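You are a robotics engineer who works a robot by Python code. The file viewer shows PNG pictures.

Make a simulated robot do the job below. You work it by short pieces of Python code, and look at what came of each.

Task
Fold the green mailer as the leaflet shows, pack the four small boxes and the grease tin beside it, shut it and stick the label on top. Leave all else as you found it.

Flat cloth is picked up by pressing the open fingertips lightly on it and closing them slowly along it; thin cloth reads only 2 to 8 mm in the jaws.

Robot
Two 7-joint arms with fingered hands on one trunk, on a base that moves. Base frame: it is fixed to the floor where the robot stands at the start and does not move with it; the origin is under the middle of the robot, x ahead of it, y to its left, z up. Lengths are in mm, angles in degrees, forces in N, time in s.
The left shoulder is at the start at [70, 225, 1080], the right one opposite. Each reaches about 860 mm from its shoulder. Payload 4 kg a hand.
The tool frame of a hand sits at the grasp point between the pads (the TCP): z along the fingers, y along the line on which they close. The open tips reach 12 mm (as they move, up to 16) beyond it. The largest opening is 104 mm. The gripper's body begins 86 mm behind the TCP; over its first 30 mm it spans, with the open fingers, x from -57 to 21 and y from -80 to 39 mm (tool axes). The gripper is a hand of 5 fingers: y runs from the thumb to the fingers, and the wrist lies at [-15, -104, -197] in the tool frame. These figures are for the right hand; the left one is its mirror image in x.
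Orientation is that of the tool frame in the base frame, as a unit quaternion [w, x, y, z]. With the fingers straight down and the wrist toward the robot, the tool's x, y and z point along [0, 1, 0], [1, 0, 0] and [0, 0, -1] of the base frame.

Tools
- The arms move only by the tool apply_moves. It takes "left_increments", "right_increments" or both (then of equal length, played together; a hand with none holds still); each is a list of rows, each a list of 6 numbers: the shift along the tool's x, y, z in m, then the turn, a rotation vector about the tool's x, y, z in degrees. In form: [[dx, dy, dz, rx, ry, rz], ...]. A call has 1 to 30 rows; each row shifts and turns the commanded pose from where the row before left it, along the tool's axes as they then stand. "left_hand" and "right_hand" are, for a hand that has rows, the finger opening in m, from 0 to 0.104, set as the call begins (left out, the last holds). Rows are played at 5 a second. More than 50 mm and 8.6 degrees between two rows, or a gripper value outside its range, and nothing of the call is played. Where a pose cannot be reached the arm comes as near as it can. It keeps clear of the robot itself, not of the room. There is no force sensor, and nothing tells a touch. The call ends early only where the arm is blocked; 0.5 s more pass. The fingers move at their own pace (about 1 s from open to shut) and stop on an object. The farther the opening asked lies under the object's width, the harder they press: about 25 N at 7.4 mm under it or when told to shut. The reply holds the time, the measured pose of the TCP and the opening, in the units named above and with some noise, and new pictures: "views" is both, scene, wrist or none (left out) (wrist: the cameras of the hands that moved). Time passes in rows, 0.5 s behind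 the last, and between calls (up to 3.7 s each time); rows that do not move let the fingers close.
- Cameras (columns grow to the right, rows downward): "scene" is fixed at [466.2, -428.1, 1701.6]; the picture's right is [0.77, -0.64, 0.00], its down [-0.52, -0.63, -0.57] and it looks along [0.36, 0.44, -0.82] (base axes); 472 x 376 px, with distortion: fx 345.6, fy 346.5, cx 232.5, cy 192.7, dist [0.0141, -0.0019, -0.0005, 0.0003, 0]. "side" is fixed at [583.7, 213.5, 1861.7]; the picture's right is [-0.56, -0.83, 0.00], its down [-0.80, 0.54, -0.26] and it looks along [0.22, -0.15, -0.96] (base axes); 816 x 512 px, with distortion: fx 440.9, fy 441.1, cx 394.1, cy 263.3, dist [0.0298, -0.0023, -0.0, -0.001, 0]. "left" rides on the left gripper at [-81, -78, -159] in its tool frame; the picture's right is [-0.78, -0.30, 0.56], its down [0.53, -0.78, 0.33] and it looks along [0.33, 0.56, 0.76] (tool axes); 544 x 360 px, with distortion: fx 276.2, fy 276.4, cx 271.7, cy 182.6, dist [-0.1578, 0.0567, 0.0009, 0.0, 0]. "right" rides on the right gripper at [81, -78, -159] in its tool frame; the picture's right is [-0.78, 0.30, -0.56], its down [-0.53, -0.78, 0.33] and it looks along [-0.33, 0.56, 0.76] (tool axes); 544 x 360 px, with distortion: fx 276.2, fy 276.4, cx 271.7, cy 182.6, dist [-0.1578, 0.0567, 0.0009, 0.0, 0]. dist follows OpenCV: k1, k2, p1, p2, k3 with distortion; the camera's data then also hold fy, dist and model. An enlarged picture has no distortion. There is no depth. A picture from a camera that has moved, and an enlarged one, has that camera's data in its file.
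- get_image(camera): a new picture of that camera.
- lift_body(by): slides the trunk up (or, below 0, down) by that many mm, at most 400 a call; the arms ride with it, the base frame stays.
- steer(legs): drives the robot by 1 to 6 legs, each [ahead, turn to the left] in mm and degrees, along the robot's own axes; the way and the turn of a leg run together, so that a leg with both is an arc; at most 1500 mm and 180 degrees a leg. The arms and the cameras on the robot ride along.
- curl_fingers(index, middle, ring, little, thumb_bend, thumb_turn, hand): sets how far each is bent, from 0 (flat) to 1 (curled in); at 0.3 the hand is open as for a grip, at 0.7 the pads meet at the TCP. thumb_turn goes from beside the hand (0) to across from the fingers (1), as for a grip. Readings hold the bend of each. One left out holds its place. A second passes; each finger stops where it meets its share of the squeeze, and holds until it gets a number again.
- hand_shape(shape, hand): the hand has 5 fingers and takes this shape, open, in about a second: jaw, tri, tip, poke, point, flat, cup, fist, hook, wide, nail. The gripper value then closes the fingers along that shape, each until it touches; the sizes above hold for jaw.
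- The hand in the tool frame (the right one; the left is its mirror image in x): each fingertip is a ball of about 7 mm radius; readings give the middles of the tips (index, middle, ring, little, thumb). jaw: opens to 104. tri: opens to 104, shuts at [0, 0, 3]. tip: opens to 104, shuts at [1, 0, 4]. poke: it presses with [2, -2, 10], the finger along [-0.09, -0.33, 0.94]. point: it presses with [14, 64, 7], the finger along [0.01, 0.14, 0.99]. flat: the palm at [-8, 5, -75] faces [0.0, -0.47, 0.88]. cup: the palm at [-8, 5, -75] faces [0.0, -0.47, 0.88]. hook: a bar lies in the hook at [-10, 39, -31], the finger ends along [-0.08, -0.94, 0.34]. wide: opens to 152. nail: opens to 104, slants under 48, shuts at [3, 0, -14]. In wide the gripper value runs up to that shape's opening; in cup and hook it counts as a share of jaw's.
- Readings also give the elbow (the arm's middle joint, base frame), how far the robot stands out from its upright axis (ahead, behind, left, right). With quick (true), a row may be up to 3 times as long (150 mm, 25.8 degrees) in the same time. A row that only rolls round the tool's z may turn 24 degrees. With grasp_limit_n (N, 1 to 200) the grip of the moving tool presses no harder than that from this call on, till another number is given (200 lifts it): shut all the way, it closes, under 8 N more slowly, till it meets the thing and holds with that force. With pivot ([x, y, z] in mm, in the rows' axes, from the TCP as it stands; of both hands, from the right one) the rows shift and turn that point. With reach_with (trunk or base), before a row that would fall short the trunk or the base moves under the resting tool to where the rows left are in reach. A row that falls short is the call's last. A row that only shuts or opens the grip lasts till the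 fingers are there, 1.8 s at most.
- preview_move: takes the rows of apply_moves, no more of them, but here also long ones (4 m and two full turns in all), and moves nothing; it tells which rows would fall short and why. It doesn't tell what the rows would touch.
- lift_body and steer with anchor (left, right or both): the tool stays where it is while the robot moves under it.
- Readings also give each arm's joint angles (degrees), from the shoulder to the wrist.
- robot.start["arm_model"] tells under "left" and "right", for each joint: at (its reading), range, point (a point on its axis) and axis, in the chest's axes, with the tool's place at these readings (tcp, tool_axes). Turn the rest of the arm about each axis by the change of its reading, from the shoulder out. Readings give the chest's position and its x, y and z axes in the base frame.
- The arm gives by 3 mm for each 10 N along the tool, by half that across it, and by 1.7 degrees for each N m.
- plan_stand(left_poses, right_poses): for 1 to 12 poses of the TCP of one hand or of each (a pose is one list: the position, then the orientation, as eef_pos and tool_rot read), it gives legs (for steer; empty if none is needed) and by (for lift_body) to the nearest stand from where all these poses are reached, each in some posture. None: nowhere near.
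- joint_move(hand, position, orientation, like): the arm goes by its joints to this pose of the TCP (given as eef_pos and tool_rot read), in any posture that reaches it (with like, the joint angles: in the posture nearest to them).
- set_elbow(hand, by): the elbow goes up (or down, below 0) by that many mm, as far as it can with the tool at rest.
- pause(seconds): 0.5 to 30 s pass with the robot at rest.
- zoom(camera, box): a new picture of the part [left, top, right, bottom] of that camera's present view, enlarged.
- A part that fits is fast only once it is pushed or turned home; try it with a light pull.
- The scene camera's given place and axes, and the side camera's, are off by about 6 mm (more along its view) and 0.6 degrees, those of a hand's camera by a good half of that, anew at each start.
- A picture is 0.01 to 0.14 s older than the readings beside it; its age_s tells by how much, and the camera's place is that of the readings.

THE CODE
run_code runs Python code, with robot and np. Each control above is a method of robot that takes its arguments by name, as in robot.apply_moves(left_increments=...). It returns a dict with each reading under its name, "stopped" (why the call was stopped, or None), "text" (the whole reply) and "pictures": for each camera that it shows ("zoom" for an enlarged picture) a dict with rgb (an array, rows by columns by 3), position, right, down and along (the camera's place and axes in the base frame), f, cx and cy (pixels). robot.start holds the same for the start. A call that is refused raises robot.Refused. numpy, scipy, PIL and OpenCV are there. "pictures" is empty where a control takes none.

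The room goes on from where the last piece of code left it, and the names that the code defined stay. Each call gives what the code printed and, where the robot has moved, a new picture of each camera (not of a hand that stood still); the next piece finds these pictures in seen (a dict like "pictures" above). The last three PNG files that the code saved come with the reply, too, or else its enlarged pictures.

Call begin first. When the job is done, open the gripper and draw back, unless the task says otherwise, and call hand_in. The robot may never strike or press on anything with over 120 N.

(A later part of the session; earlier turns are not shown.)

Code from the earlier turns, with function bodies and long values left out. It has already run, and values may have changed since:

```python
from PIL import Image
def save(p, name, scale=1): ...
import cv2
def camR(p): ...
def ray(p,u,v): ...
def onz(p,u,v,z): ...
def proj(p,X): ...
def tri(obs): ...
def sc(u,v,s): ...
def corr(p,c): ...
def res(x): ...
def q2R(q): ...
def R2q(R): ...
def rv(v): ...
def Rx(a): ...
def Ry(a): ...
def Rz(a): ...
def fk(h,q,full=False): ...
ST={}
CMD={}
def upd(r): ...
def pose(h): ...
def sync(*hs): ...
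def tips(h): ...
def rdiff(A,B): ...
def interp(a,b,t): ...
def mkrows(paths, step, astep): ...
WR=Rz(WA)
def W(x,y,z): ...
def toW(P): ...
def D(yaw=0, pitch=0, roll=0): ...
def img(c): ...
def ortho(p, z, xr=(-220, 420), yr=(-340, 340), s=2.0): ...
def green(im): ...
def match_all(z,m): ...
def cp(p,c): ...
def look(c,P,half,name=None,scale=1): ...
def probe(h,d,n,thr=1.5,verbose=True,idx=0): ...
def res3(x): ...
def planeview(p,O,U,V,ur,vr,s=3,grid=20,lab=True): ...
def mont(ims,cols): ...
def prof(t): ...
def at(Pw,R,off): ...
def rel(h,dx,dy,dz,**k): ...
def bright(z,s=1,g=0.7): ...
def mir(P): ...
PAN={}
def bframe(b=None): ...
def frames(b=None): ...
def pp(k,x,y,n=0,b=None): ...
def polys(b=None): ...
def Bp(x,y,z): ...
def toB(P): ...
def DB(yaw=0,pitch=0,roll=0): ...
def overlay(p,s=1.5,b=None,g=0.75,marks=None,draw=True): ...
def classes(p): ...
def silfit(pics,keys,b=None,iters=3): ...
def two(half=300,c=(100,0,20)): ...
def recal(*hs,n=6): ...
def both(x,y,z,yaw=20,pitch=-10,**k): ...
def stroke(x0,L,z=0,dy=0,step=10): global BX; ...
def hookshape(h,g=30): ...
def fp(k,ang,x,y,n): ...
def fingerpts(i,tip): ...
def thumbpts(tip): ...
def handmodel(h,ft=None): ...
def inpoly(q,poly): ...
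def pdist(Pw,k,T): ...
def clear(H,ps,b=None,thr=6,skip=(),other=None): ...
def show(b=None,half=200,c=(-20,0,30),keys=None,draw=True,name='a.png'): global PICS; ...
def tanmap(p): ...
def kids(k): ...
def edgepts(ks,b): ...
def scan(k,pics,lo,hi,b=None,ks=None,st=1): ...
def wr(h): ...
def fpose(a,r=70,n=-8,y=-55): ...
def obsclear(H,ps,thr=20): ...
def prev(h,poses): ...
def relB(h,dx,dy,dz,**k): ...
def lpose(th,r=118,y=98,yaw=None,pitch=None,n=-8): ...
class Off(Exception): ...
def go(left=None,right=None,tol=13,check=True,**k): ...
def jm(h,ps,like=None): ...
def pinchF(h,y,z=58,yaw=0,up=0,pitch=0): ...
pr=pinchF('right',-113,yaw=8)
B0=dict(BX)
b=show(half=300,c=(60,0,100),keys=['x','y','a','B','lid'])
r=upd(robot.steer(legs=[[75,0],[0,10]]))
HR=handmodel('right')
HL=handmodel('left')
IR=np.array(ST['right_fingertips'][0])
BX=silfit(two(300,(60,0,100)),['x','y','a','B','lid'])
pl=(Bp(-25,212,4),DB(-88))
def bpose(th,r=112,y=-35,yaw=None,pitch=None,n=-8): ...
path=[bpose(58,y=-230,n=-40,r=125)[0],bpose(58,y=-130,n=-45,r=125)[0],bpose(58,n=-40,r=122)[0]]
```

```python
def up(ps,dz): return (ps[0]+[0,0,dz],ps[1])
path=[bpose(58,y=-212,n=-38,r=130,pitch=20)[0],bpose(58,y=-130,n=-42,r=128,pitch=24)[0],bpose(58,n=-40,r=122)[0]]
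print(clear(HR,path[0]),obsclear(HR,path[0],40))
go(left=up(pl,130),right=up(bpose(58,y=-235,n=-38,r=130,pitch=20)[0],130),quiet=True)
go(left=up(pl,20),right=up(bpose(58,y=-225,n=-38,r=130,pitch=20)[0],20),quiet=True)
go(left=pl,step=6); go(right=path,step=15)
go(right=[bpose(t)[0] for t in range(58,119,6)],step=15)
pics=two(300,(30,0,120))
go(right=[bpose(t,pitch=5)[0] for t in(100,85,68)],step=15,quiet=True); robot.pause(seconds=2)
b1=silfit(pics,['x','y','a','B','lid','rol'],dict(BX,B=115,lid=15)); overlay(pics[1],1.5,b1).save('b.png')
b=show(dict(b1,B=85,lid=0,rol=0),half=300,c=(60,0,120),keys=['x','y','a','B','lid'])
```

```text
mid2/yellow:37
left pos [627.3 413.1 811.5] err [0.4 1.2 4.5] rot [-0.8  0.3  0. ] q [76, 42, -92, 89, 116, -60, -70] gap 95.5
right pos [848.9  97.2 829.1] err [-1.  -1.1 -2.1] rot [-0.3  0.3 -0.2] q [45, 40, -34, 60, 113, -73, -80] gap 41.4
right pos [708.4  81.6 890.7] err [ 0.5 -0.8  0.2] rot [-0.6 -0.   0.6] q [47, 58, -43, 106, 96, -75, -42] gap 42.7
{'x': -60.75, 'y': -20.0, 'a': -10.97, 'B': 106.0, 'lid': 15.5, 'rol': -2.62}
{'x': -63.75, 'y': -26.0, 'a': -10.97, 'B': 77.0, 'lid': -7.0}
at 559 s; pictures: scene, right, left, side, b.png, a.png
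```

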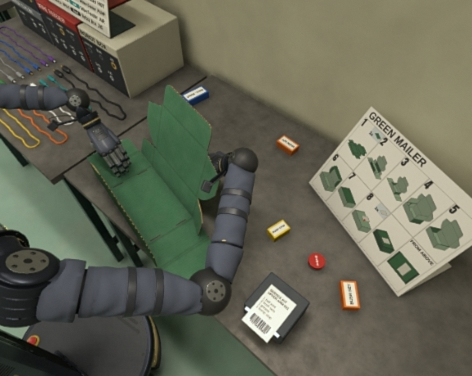

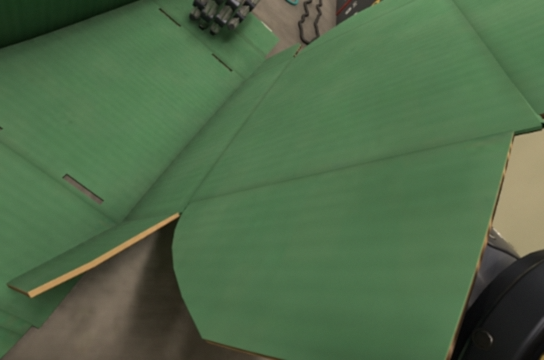

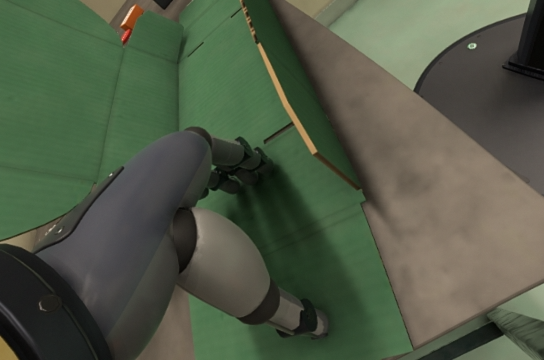

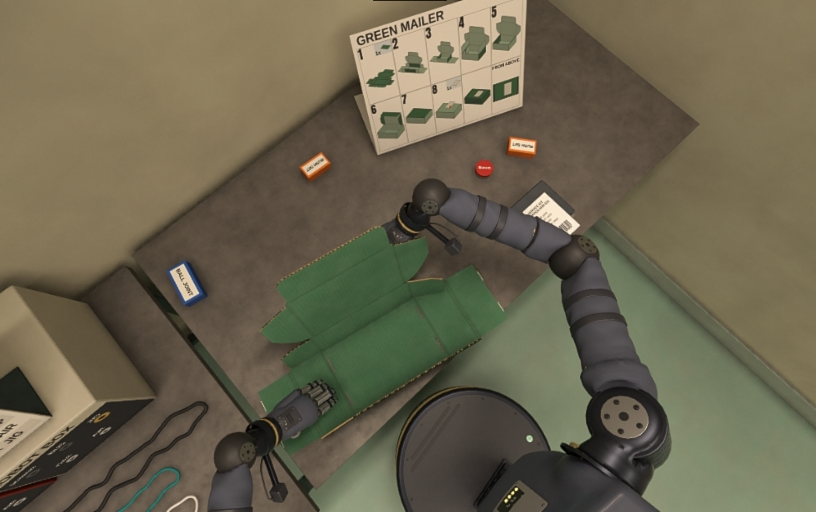

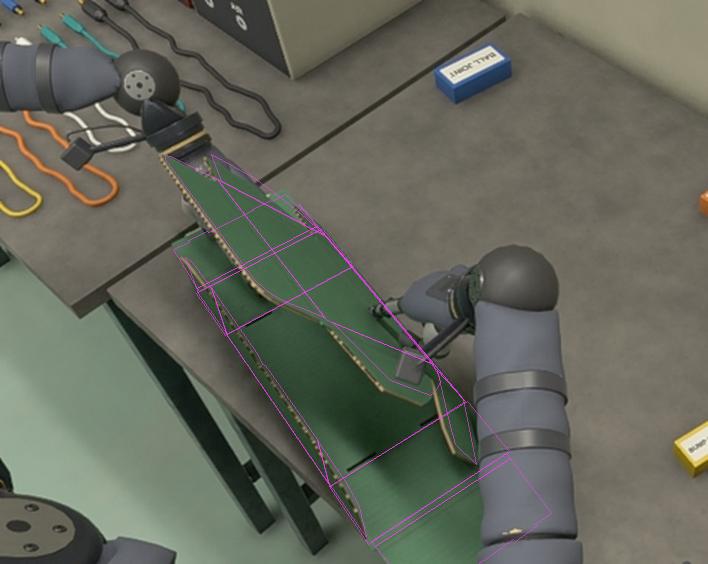

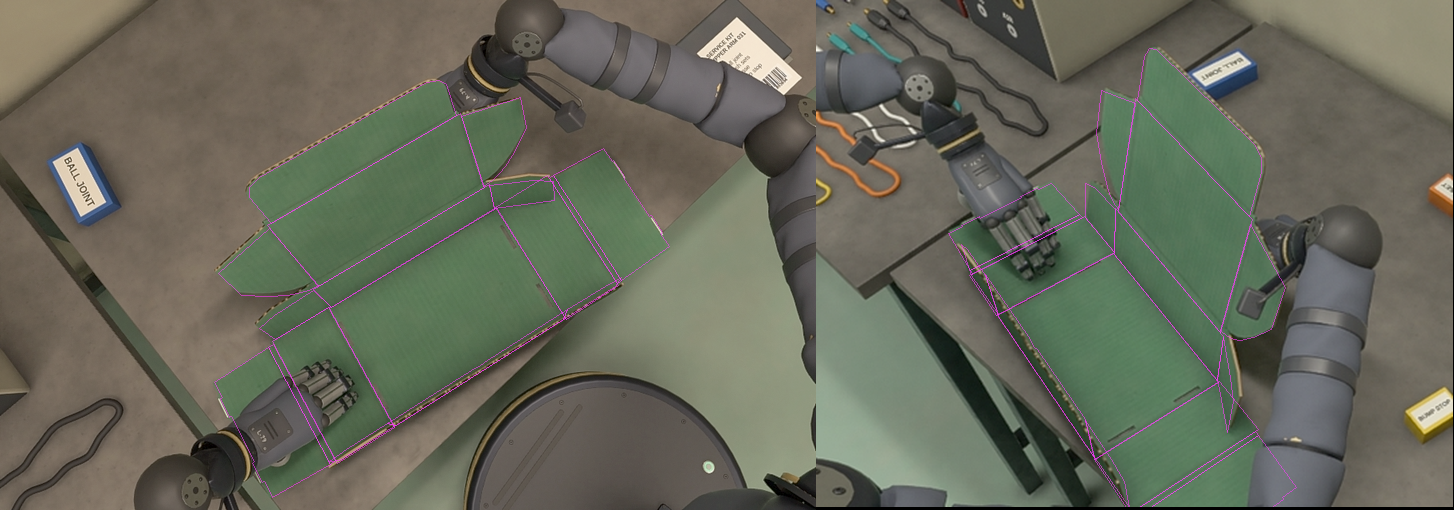

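```python
BX=b; HL=handmodel('left')
for th in(110,120,128):
    ps,bb=bpose(th,y=-55); print(th,clear(HR,ps,bb,thr=15),'|',clear(HL,pose('left'),dict(bb,lid=16),skip=['base','SL','IL','PL'],thr=10))
go(right=[bpose(t,y=-55,pitch=np.interp(t,[70,120],[8,-8]))[0] for t in list(range(72,127,6))+[130]],step=15)
pics=two(300,(30,0,120))
go(right=[bpose(t,y=-55,pitch=5)[0] for t in(110,90,70)],step=15,quiet=True); robot.pause(seconds=2)
b1=silfit(pics,['x','y','a','B','lid','rol'],dict(BX,B=120,lid=15,rol=-3)); overlay(pics[1],1.5,b1).save('b.png')
b=show(dict(b1,B=90,lid=0,rol=0),half=300,c=(60,0,120),keys=['x','y','a','B','lid'])
```

```text
110 idx3/lid:-0 th3/lid:5 th3/dR:6 th2/dR:8 idx2/lid:8 th2/lid:13 | mid3/table:2 th3/table:2 idx3/table:2 ring3/table:6
120 idx3/lid:-0 th3/lid:7 th3/dR:8 th2/dR:9 idx2/lid:11 th2/lid:14 | mid3/table:2 th3/table:2 idx3/table:2 ring3/table:6 palm/dL:6 ring1/dL:7
128 idx3/lid:-0 th3/lid:9 th3/dR:9 th2/dR:10 idx2/lid:12 th2/lid:15 | palm/dL:-5 mid1/dL:-2 ring1/dL:1 mid3/table:2 th3/table:2 idx3/table:2
right pos [670.2  54.3 891.2] err [ 2.6 -0.7  1.6] rot [-0.2 -0.1  0.2] q [46, 63, -45, 117, 91, -77, -31] gap 46.5
{'x': -71.75, 'y': -17.0, 'a': -14.72, 'B': 118.0, 'lid': 15.0, 'rol': -0.75}
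{'x': -69.5, 'y': -21.0, 'a': -14.72, 'B': 82.0, 'lid': 0.0}
at 569 s; pictures: scene, right, side, b.png, a.png
```

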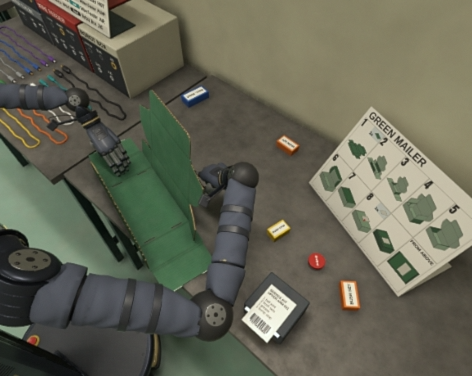

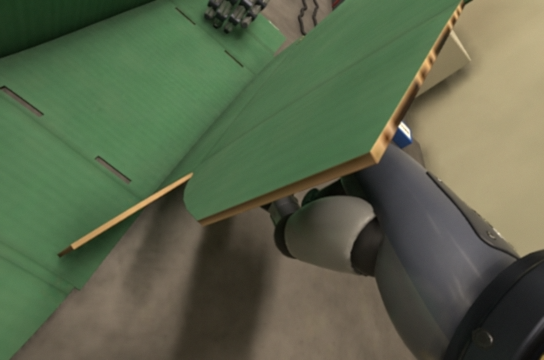

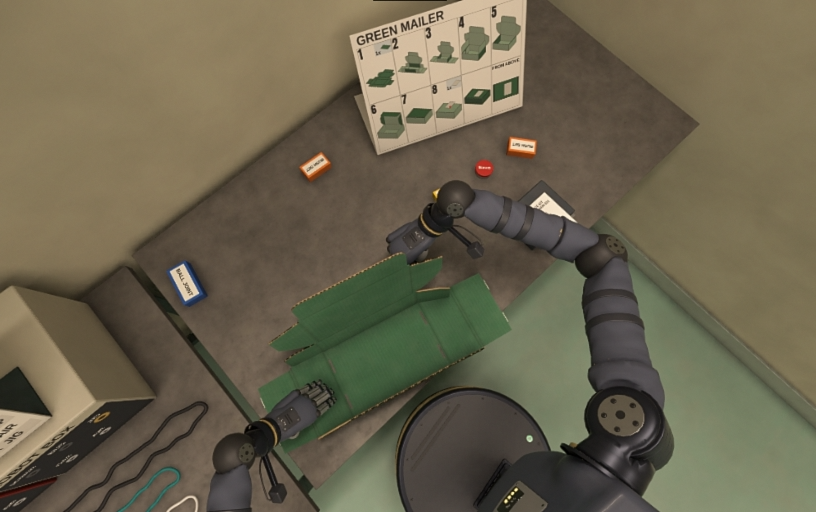

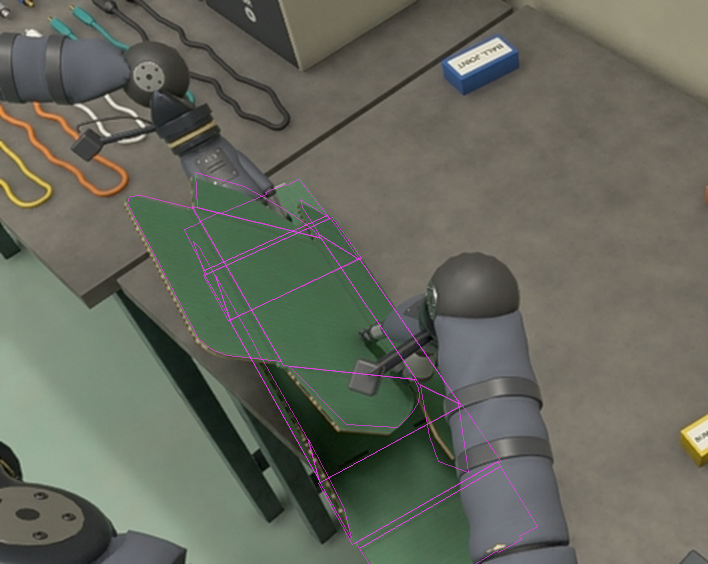

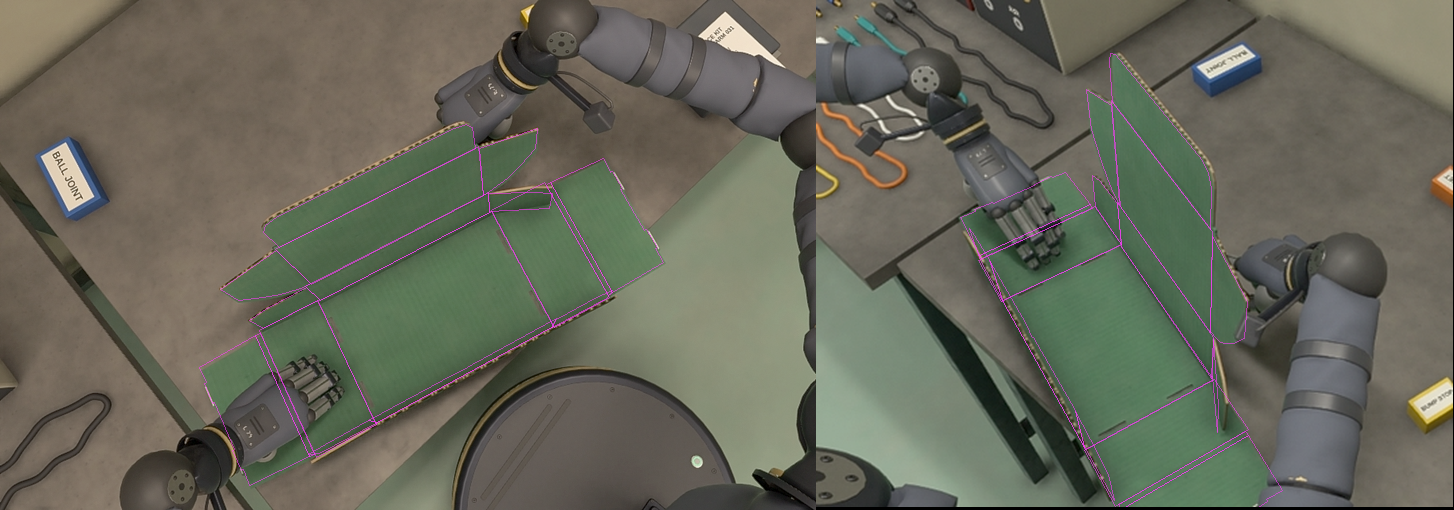

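```python
BX=dict(b,eBR=20,F=93)
rel('left',0,0,25,quiet=True); pl=(Bp(-20,240,4),DB(-88)); go(left=up(pl,25),lg=68,hold=4,quiet=True); go(left=pl,step=6); HL=handmodel('left')
print(clear(HL,pose('left'),dict(BX,B=130,lid=16),skip=['base','SL','IL','PL'],thr=10))
go(right=[bpose(t,y=-50,pitch=np.interp(t,[70,130],[8,-12]))[0] for t in list(range(76,137,6))+[140]],step=15)
pics=two(300,(30,0,120))
go(right=[bpose(t,y=-50,pitch=5)[0] for t in(115,95,72)],step=15,quiet=True); robot.pause(seconds=2)
b1=silfit(pics,['x','y','a','B','lid','rol'],dict(BX,B=128,lid=15,rol=-2)); overlay(pics[1],1.5,b1).save('b.png')
b=show(dict(b1,B=90,lid=0,rol=0),half=300,c=(60,0,120),keys=['x','y','a','B','lid'])
```

```text
left pos [641.5 440.  814.4] err [-1.4 -0.8  7.4] rot [-0.1  0.3 -0.2] q [76, 39, -91, 80, 119, -69, -82] gap 68.8
idx3/table:2 th3/table:2 mid3/table:3 ring3/table:6
right pos [638.7  61.6 883.8] err [ 0.3 -2.9  2. ] rot [-0.5  0.1  0.2] q [47, 63, -48, 124, 85, -78, -19] gap 57.7
{'x': -76.5, 'y': -19.5, 'a': -15.47, 'B': 128.0, 'lid': 17.0, 'rol': -0.31}
{'x': -74.0, 'y': -19.75, 'a': -15.09, 'B': 98.0, 'lid': -3.5}
at 583 s; pictures: scene, right, left, side, b.png, a.png
```

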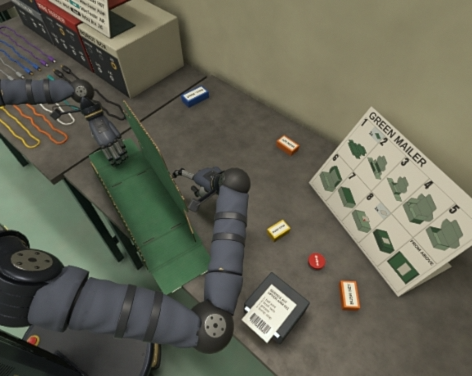

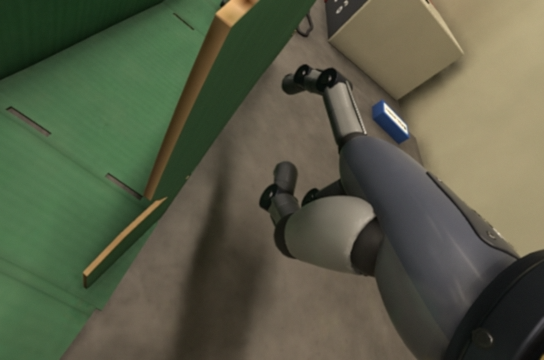

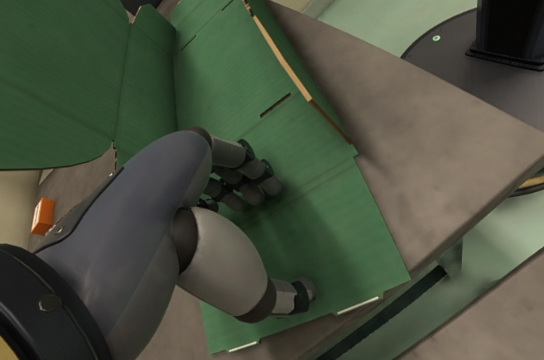

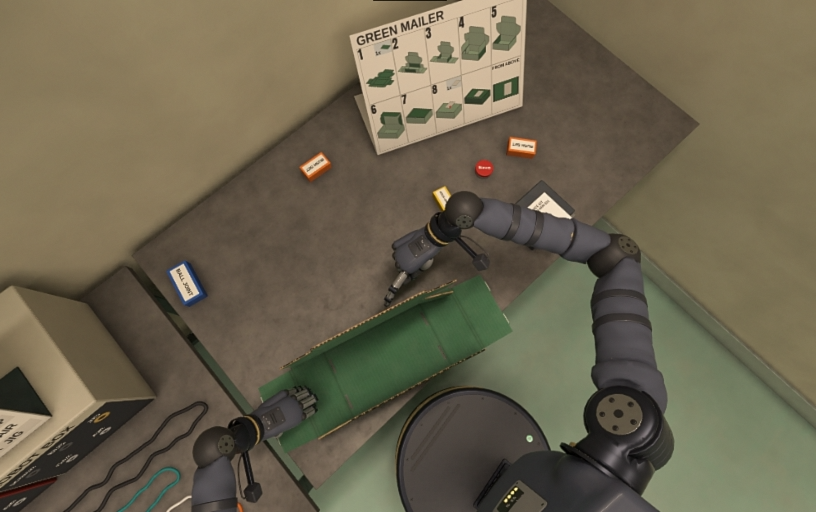

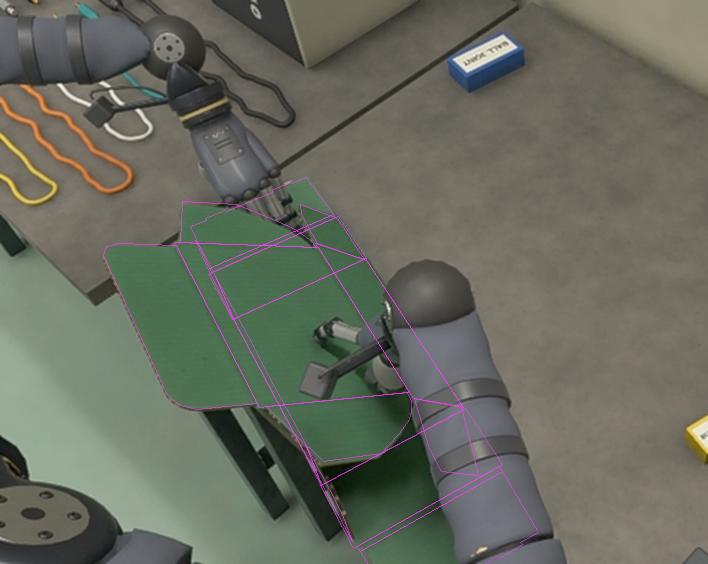

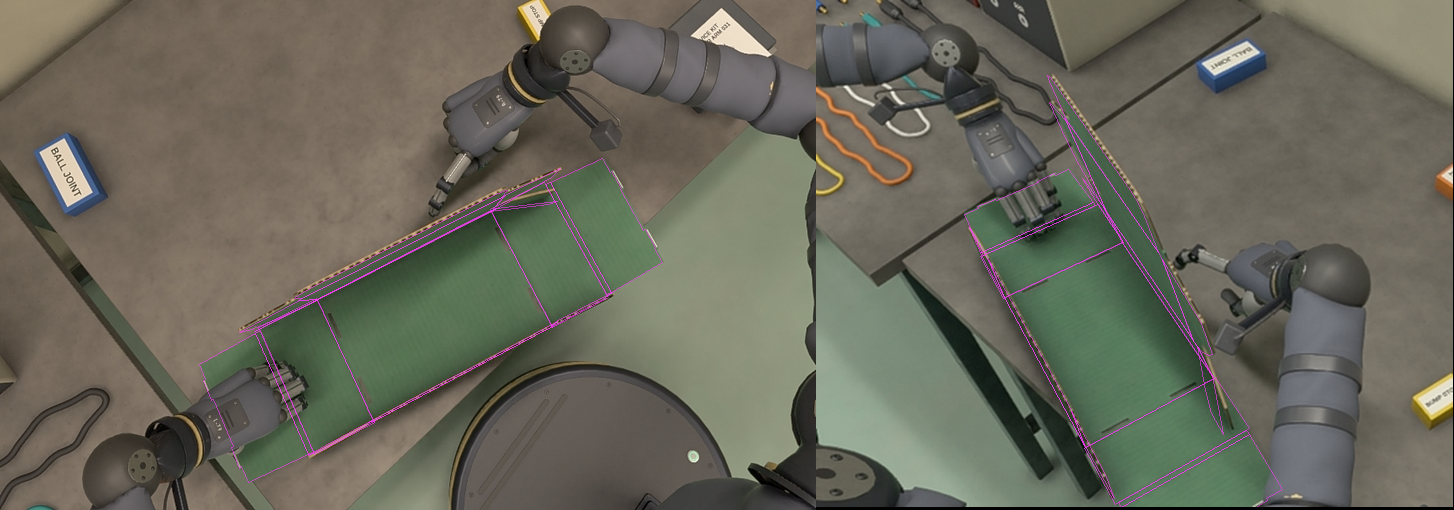

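```python
BX=b; print(ST['right_fingertips'][0])
relB('right',10,-190,30,quiet=True)
upd(robot.hand_shape(shape='point',hand='right')); upd(robot.pause(seconds=1.5)); HR=handmodel('right'); IR=np.array(ST['right_fingertips'][0]); print(IR)
R_=DB(35,25)
p1=at(Bp(120,-330,240),DB(70,15),IR); p2=at(Bp(10,-270,240),DB(55,20),IR); p3=at(Bp(20,-20,225),R_,IR)
for ps in(p1,p2,p3): print(clear(HR,ps,thr=20,other=(HL,pose('left'))),obsclear(HR,ps))
go(right=[p1,p2,p3])
def pushlid(X):
    go(right=at(Bp(X,-20,222),R_,IR),step=10,quiet=True); pics=two(300,(60,0,140))
    go(right=at(Bp(25,-20,225),R_,IR),step=10,quiet=True); robot.pause(seconds=2)
    silfit(pics,['B','lid'],dict(BX,B=80,lid=-10))
    return show(dict(BX,B=88,lid=-8),half=300,c=(60,0,120),keys=['x','y','a','B','lid'])
b=pushlid(135)
```

```text
[41.8, 89.6, -39.7]
[13.4 63.5 -0.5]
 
 
 
Traceback (most recent call last):
  File "code67", line 8, in <module>
    go(right=[p1,p2,p3])
    ~~^^^^^^^^^^^^^^^^^^
  File "code59", line 13, in go
    if 'fall short' in t: raise Off('preview: '+t[:400])
                          ^^^^^^^^^^^^^^^^^^^^^^^^^^^^^^
Off: preview: right hand would fall short: row 3 (row 3: joint 4 at its end (1 is at the shoulder); short by 230.0 mm and 18.0 degrees; the last pose is in reach with the trunk moved by -200.0 mm; with reach_with the robot looks for a place from which the rows are in reach)
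right fingertips at the last pose, as now bent (base frame): [[649.0, 177.0, 1028.0], [583.0, 115.0, 1050.0], [586.0, 99.0, 1053.0], [590.0
at 588 s; pictures: scene, right, side
```

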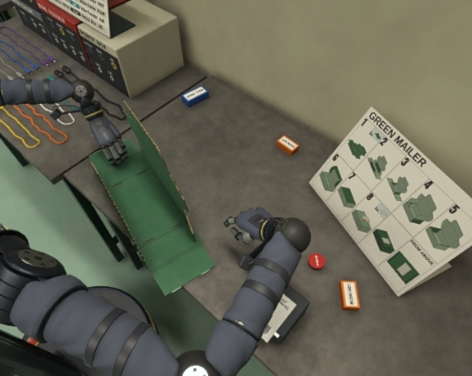

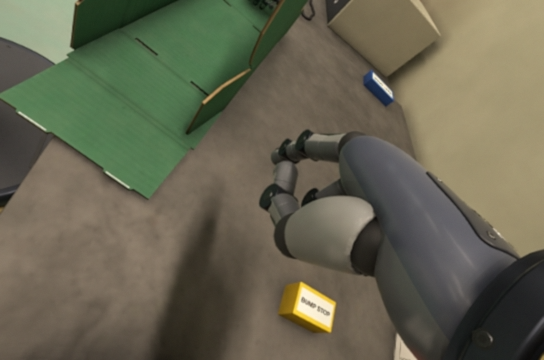

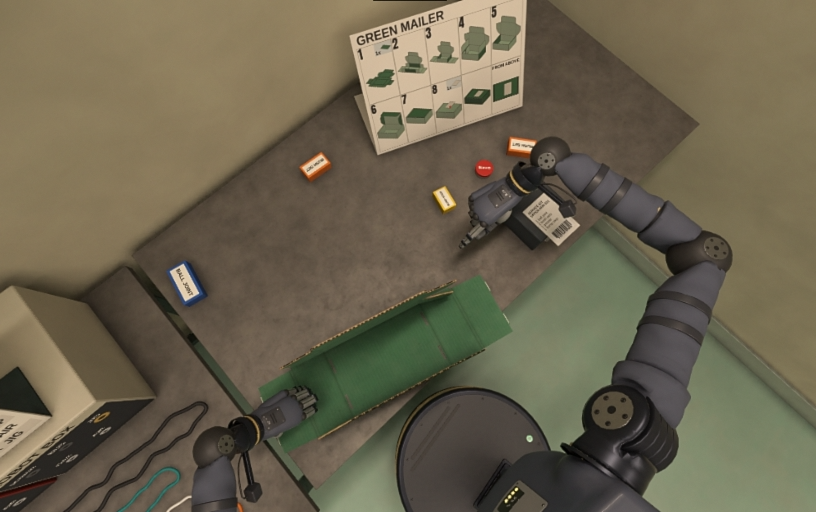

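```python
go(left=(CMD['left'][0]+WR@[-20,40,150],CMD['left'][1]),right=(CMD['right'][0]+WR@[0,-30,90],CMD['right'][1]),quiet=True)
r=upd(robot.steer(legs=[[0,-10],[-130,0]])); upd(robot.lift_body(by=30)); sync(); print(r['stopped'],toW(ST['chest position']),ST['robot x, y, heading'])
print(toW(pose('left')[0]),toW(pose('right')[0]))
go(right=at(W(-140,-330,1020),D(30,15),IR),left=(W(-130,300,980),D(-60))); recal(n=4)
b=show(half=300,c=(60,0,120),keys=['x','y','a','B','lid'])
```

```text
None [-647.2   -5.1 1169.9] [58.9, 132.2, 7.5]
[-141.3  172.1  984.7] [-216.9 -482.8 1037.9]
left pos [529.3 507.7 981.4] err [-0.3 -1.1  1.4] rot [ 0.1 -0.2  0.2] q [88, 72, -87, 99, 111, -61, -38] gap 65.9
right pos [ 573.6 -166.4 1004.2] err [ 1.5 -2.   1.1] rot [-0.1 -0.1 -0.1] q [27, 102, -35, 119, 111, -27, -19] gap 0.1
recal left [ 0.1 -0.3  1.1  0.1 -0.1  0.1]
recal right [ 0.9 -0.3  1.2 -0.2  0.1 -0.3]
{'x': -73.5, 'y': -21.25, 'a': -15.46, 'B': 98.0, 'lid': -3.5}
at 599 s; pictures: scene, right, left, side, a.png
```

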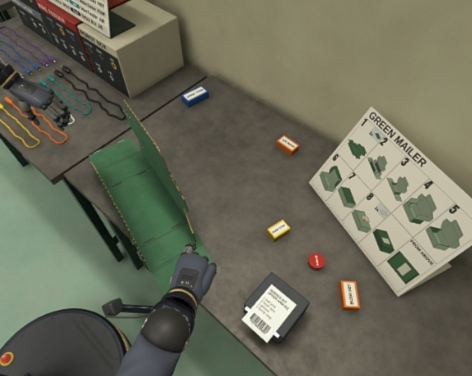

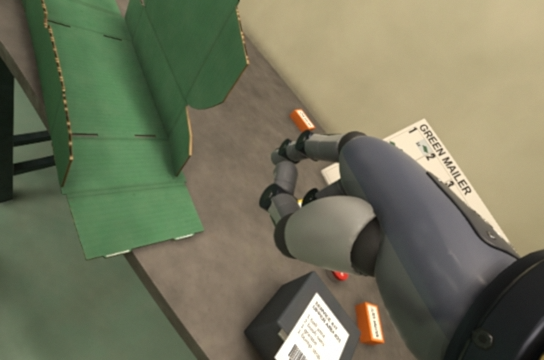

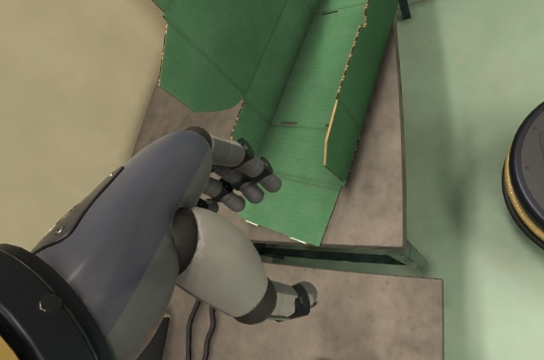

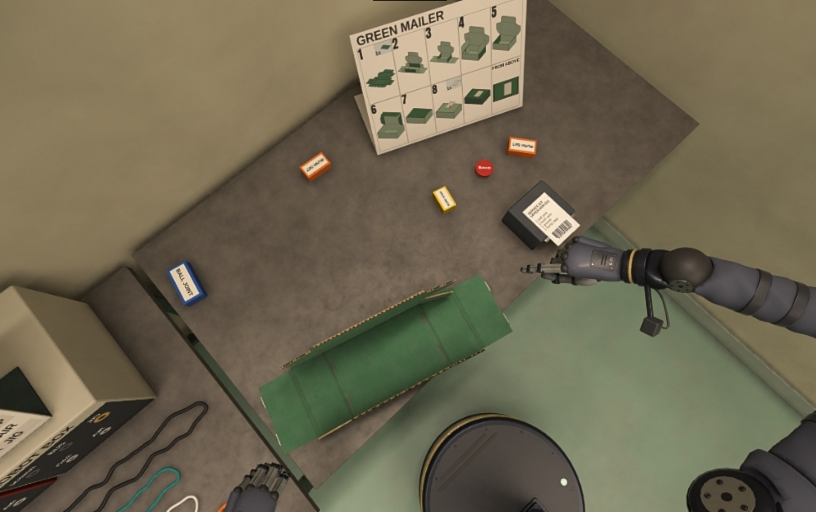

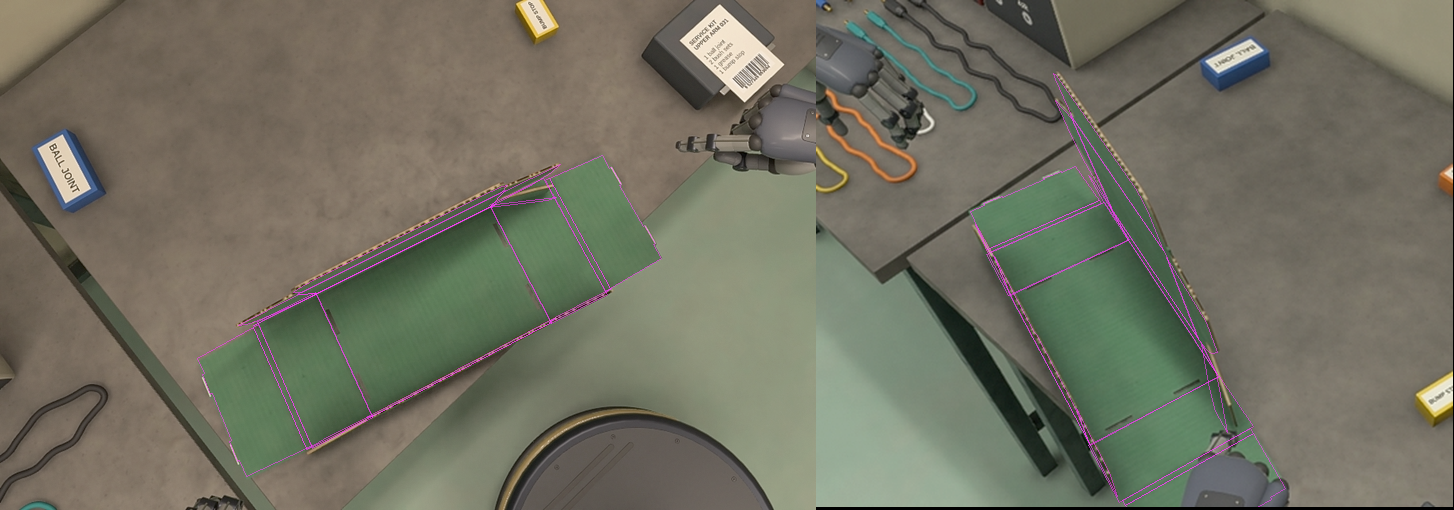

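```python
BX=b
go(left=pinchF('left',45,up=90),lg=45,quiet=True); go(left=pinchF('left',45),step=12,quiet=True); go(lg=0,lim=20,hold=6)
def carry(h,y,x1,y1,a1,upz=6,n=5,z=58):
    B0=dict(BX); go(**{h:pinchF(h,y,z,up=upz)},step=6,quiet=True); path=[]
    for t in np.linspace(0,1,n+1)[1:]:
        BX.update(x=B0['x']+(x1-B0['x'])*t,y=B0['y']+(y1-B0['y'])*t,a=B0['a']+(a1-B0['a'])*t); path.append(pinchF(h,y,z,up=upz))
    go(**{h:path},step=10,astep=3,quiet=True); go(**{h:pinchF(h,y,z,up=0)},step=6,quiet=True)
carry('left',45,-62,-15,0)
BX=silfit(two(300,(60,0,120)),['x','y','a','B','lid']); HL=handmodel('left')
R_=DB(50,22)
def lp(X,z=222): return at(Bp(X,-70,z),R_,IR)
for X in(20,135): print(clear(HR,lp(X),dict(BX,B=98 if X<50 else 80,lid=-3 if X<50 else -10),thr=20,other=(HL,pose('left'))))
go(right=[at(Bp(-30,-230,230),R_,IR),lp(20)])
def pushlid(X):
    go(right=lp(X),step=10,quiet=True); pics=two(300,(60,0,140))
    go(right=lp(25),step=10,quiet=True); robot.pause(seconds=2)
    silfit(pics,['B','lid'],dict(BX,B=80,lid=-10))
    return show(dict(BX,B=88,lid=-8),half=300,c=(60,0,120),keys=['x','y','a','B','lid'])
b=pushlid(135)
```

```text
left pos [557.2 254.1 860.1] err [ 0.1  0.2 -0.9] rot [-0.5 -0.3 -0.1] q [81, 35, -101, 115, 39, -67, 79] gap 0.0
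{'x': -51.5, 'y': -2.25, 'a': 7.78, 'B': 98.0, 'lid': -5.5}

idx3/lid:7 idx3/T:13 idx2/lid:14 idx2/T:14 ring1/dR:18 ring2/dR:18
right pos [677.4 101.9 999.8] err [-1.3  1.4 -0.9] rot [ 0.2 -0.2  0.4] q [54, 40, -41, 95, 83, -58, -23] gap 0.1
{'B': 79.0, 'lid': -5.5}
{'x': -48.5, 'y': -0.5, 'a': 8.91, 'B': 88.0, 'lid': -12.0}
at 621 s; pictures: scene, right, left, side, a.png
```

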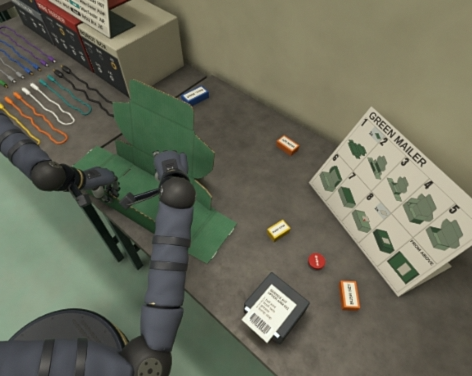

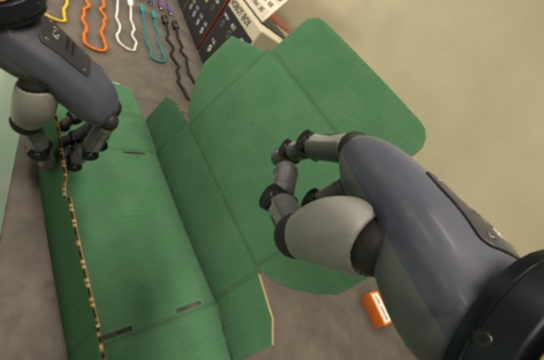

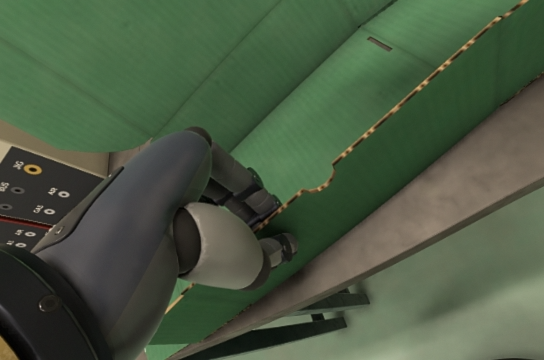

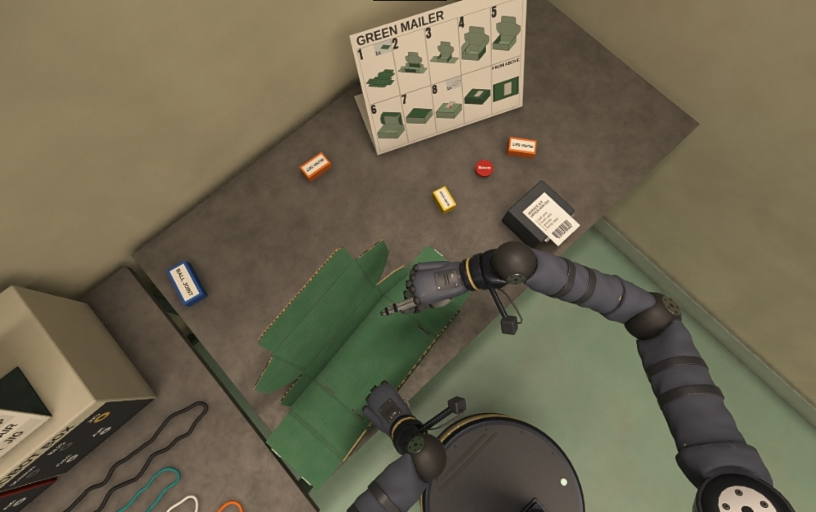

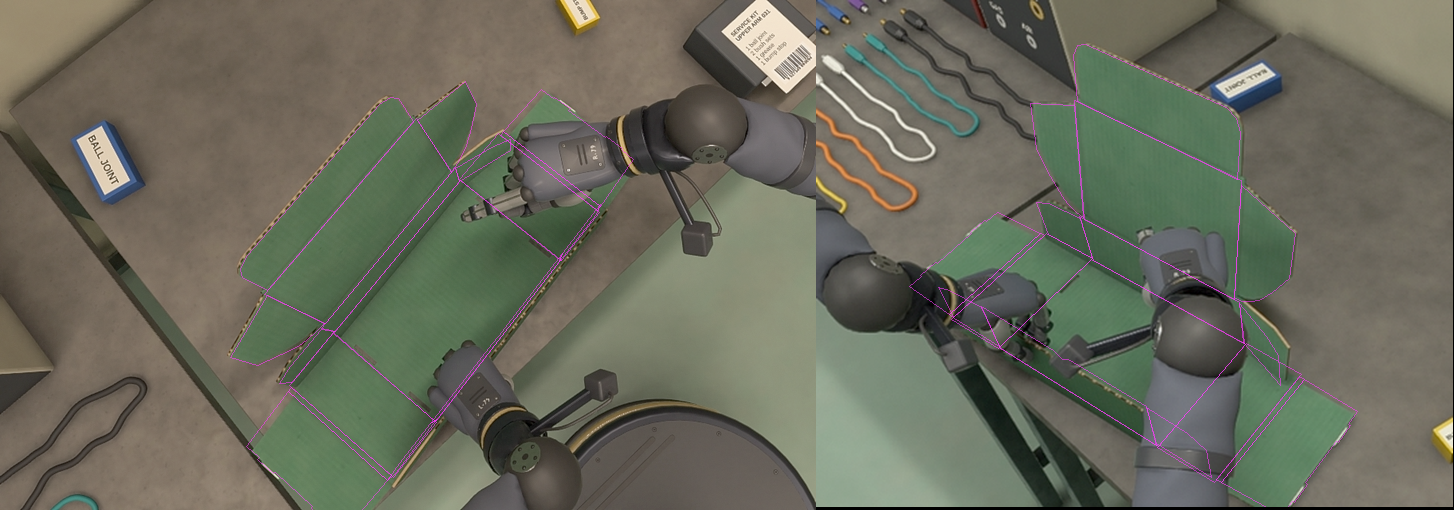

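```python
BX=b
go(right=[at(Bp(-30,-230,230),R_,IR),at(W(-140,-330,1020),D(30,15),IR)],quiet=True)
p,R=CMD['left']; go(left=up((p,R),5),quiet=True)
c0=Bp(0,0,0); dA=Rz(-8.9); c1=W(-113,-15,803)
go(left=(c1+dA@(p-c0)+[0,0,5],dA@R),step=10,astep=2,quiet=True); rel('left',0,0,-5,quiet=True)
go(lg=45,lim=200,hold=4,quiet=True); rel('left',0,0,70,quiet=True); go(left=(W(-130,300,980),D(-60)),quiet=True)
BX.update(x=-113,y=-15,a=0)
FREE={}
for k,v in PAN.items():
    P=np.array(v[3],float); Q=np.roll(P,-1,0); pts=[]
    for a,c in zip(P,Q):
        n=int(np.linalg.norm(c-a)/3)+1
        if np.linalg.norm(c-a)>0: pts.append(a+(c-a)*((np.arange(n)+.5)/n)[:,None])
    pts=np.vstack(pts); T0={j:(np.zeros(3),np.eye(3)) for j in PAN}; q=np.c_[pts,np.full(len(pts),-.5)]
    d=np.min([pdist(q,j,T0)+.75 for j in PAN if j!=k],0); FREE[k]=q[d>0.8]
def tanmap(p,sig=1.5):
    im=np.asarray(p['rgb']).astype('f4'); r,g,bl=im[...,0],im[...,1],im[...,2]
    t=((r>g*1.13)&(r>bl*1.6)&(r<g*1.6)&(r>45)).astype('f4'); t[cv2.blur(t,(31,31))>0.55]=0
    return cv2.GaussianBlur(t,(0,0),sig)
from scipy.ndimage import map_coordinates
def efit(pics,keys,b=None,lam=25,sil=True,rng=None,sigs=(5,2)):
    b=dict(b or BX); v=np.array([b[k] for k in keys],float)
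    Wt=[]
    for p in pics:
        card,bg=classes(p); Wt.append(bg.astype('f4')-card.astype('f4'))
    for sg_,s0 in zip(sigs,(1,.4)):
        TM=[tanmap(p,sg_)*sg_/2 for p in pics]
        def cost(v):
            bb=dict(b); bb.update(zip(keys,v)); T=frames(bb); E=np.vstack([T[k][0]+FREE[k]@T[k][1].T for k in PAN]); c=0; PL=polys(bb)
            for p,t,w in zip(pics,TM,Wt):
                ok=(E-p['position'])@p['along']>30; uv=proj(p,E[ok]); c-=lam*map_coordinates(t,[uv[:,1],uv[:,0]],order=1).sum()
                if sil and 'dist' not in p and p['position'][2]>1500:
                    M=np.zeros(w.shape,'uint8')
                    for P in PL.values(): cv2.fillPoly(M,[np.round(proj(p,P)*16).astype('i4')],255,cv2.LINE_AA,4)
                    c+=0.5*float((w*M).sum())/255
            return c
        best=cost(v); st=s0*np.array([3 if k in ('x','y','z') else 1 if k in('a','pit','rol') else 5 for k in keys],float)
        for it in range(40):
            imp=False
            for i in range(len(v)):
                for sg in(1,-1):
                    while True:
                        u=v.copy();u[i]+=sg*st[i];c=cost(u)
                        if c<best-1e-6: v,best,imp=u,c,True
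                        else: break
            if not imp:
                st/=2
                if st.max()<0.5: break
    b.update({k:round(float(a),1) for k,a in zip(keys,v)}); print({k:b[k] for k in keys}); return b
def show(b=None,half=220,c=(20,0,60),keys=None,draw=True,name='a.png',extra=()):
    global PICS
    pics=two(half,c)+[wr(h) for h in extra]; b=b or BX
    if keys: b=efit(pics,keys,b)
    ims=[overlay(pics[0],1,b,draw=draw),overlay(pics[1],1.35,b,draw=draw)]
    if extra: ims+=[overlay(p,1.35,b,draw=draw) for p in pics[2:]]
    M=mont(ims,2); M.crop((0,0,816+(735 if len(extra)>1 else 638),M.height)).save(name); PICS=pics; return b
BX=silfit(two(300,(60,0,120)),['x','y','a'])
b=show(half=260,c=(30,0,90),keys=['x','y','a','F','B','lid','eBR','eBL','eFR','eFL','dR','dL','T'])
```

```text
{'x': -120.5, 'y': -21.0, 'a': -2.25}
{'x': -121.2, 'y': -19.8, 'a': -2.0, 'F': 93.1, 'B': 88.0, 'lid': -12.0, 'eBR': 2.8, 'eBL': -8.8, 'eFR': -3.2, 'eFL': -2.0, 'dR': -3.5, 'dL': -6.2, 'T': -1.1}
at 633 s; pictures: scene, right, left, side, a.png
```

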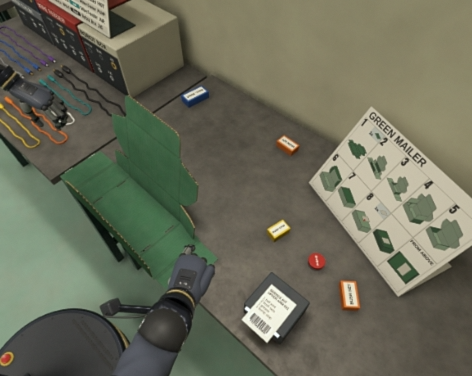

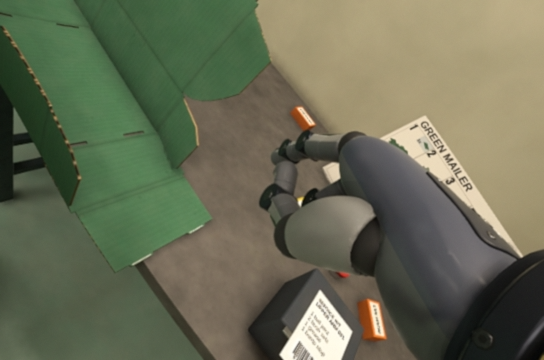

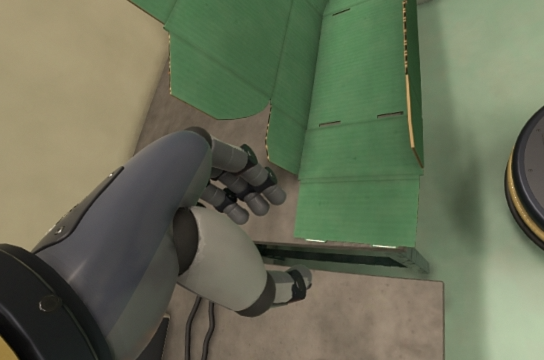

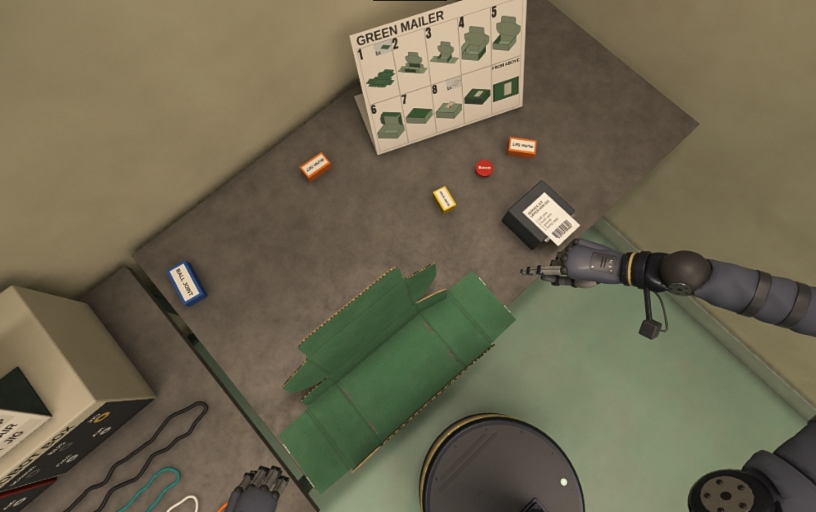

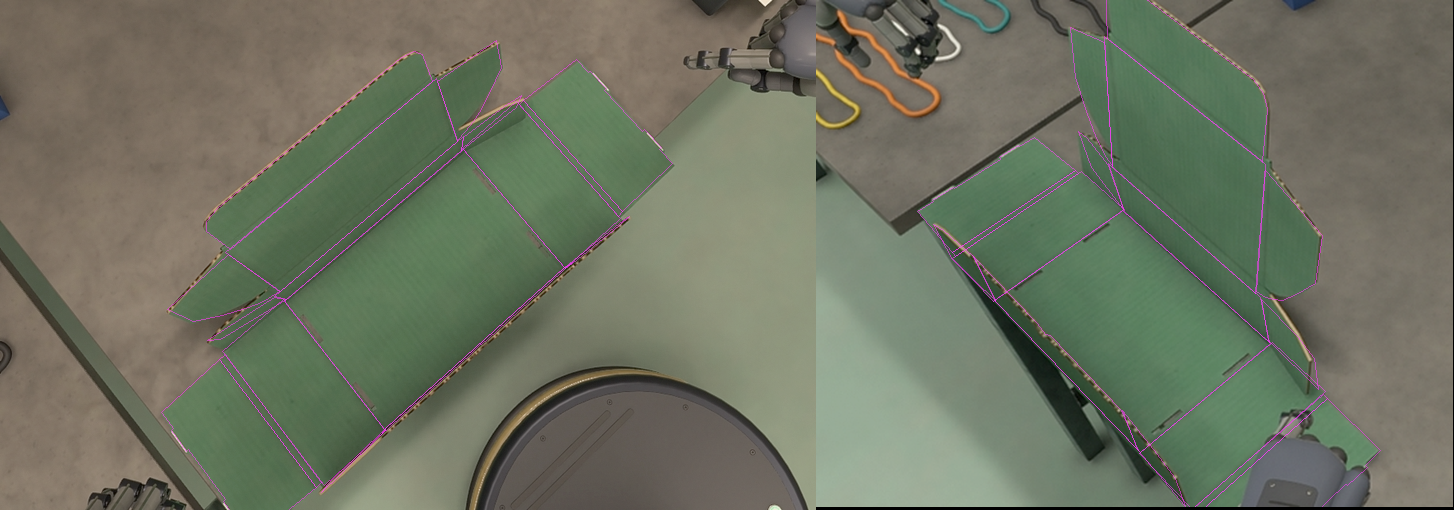

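```python
COUP=[dict(B=1,lid=-1.35),dict(lid=1,T=-3),dict(B=1,lid=-1.0),dict(SR=1,PR=-2),dict(SL=1,PL=-2),dict(PR=1,IR=-1),dict(PL=1,IL=-1),dict(x=.6,F=-.43,B=.15),dict(x=.6,F=-.43,B=.43,lid=-.43)]
def efit(pics,keys,b=None,lam=25,sil=True,sigs=(5,2)):
    b=dict(b or BX); v=np.array([b[k] for k in keys],float); Wt=[]
    for p in pics:
        card,bg=classes(p); Wt.append(bg.astype('f4')-card.astype('f4'))
    dirs=[np.eye(len(keys))[i]*(3 if k in ('x','y','z') else 1 if k in('a','pit','rol') else 5) for i,k in enumerate(keys)]
    dirs+=[5*np.array([c.get(k,0) for k in keys],float) for c in COUP if all(k in keys for k in c)]
    for sg_,s0 in zip(sigs,(1,.4)):
        TM=[tanmap(p,sg_)*sg_/2 for p in pics]
        def cost(v):
            bb=dict(b); bb.update(zip(keys,v)); T=frames(bb); E=np.vstack([T[k][0]+FREE[k]@T[k][1].T for k in PAN]); c=0; PL=polys(bb)
            for p,t,w in zip(pics,TM,Wt):
                ok=(E-p['position'])@p['along']>30; uv=proj(p,E[ok]); c-=lam*map_coordinates(t,[uv[:,1],uv[:,0]],order=1).sum()
                if sil and 'dist' not in p and p['position'][2]>1500:
                    M=np.zeros(w.shape,'uint8')
                    for P in PL.values(): cv2.fillPoly(M,[np.round(proj(p,P)*16).astype('i4')],255,cv2.LINE_AA,4)
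                    c+=0.5*float((w*M).sum())/255
            return c
        best=cost(v); s=s0
        for it in range(40):
            imp=False
            for d in dirs:
                for sg in(1,-1):
                    while True:
                        u=v+sg*s*d;c=cost(u)
                        if c<best-1e-6: v,best,imp=u,c,True
                        else: break
            if not imp:
                s/=2
                if s<0.09: break
    b.update({k:round(float(a),1) for k,a in zip(keys,v)}); print({k:b[k] for k in keys}); return b
b=dict(b,B=81,lid=-3,eBR=12,eBL=0,dR=0,dL=0,T=0,eFR=0,eFL=0)
b=efit(PICS,['x','y','a','F','B','lid','eBR'],b)
mont([overlay(PICS[0],1,b),overlay(PICS[1],1.35,b)],2).save('a.png')
```

```text
{'x': -124.0, 'y': -19.1, 'a': -2.2, 'F': 94.2, 'B': 78.6, 'lid': -0.1, 'eBR': 10.1}
at 633 s; pictures: a.png
```

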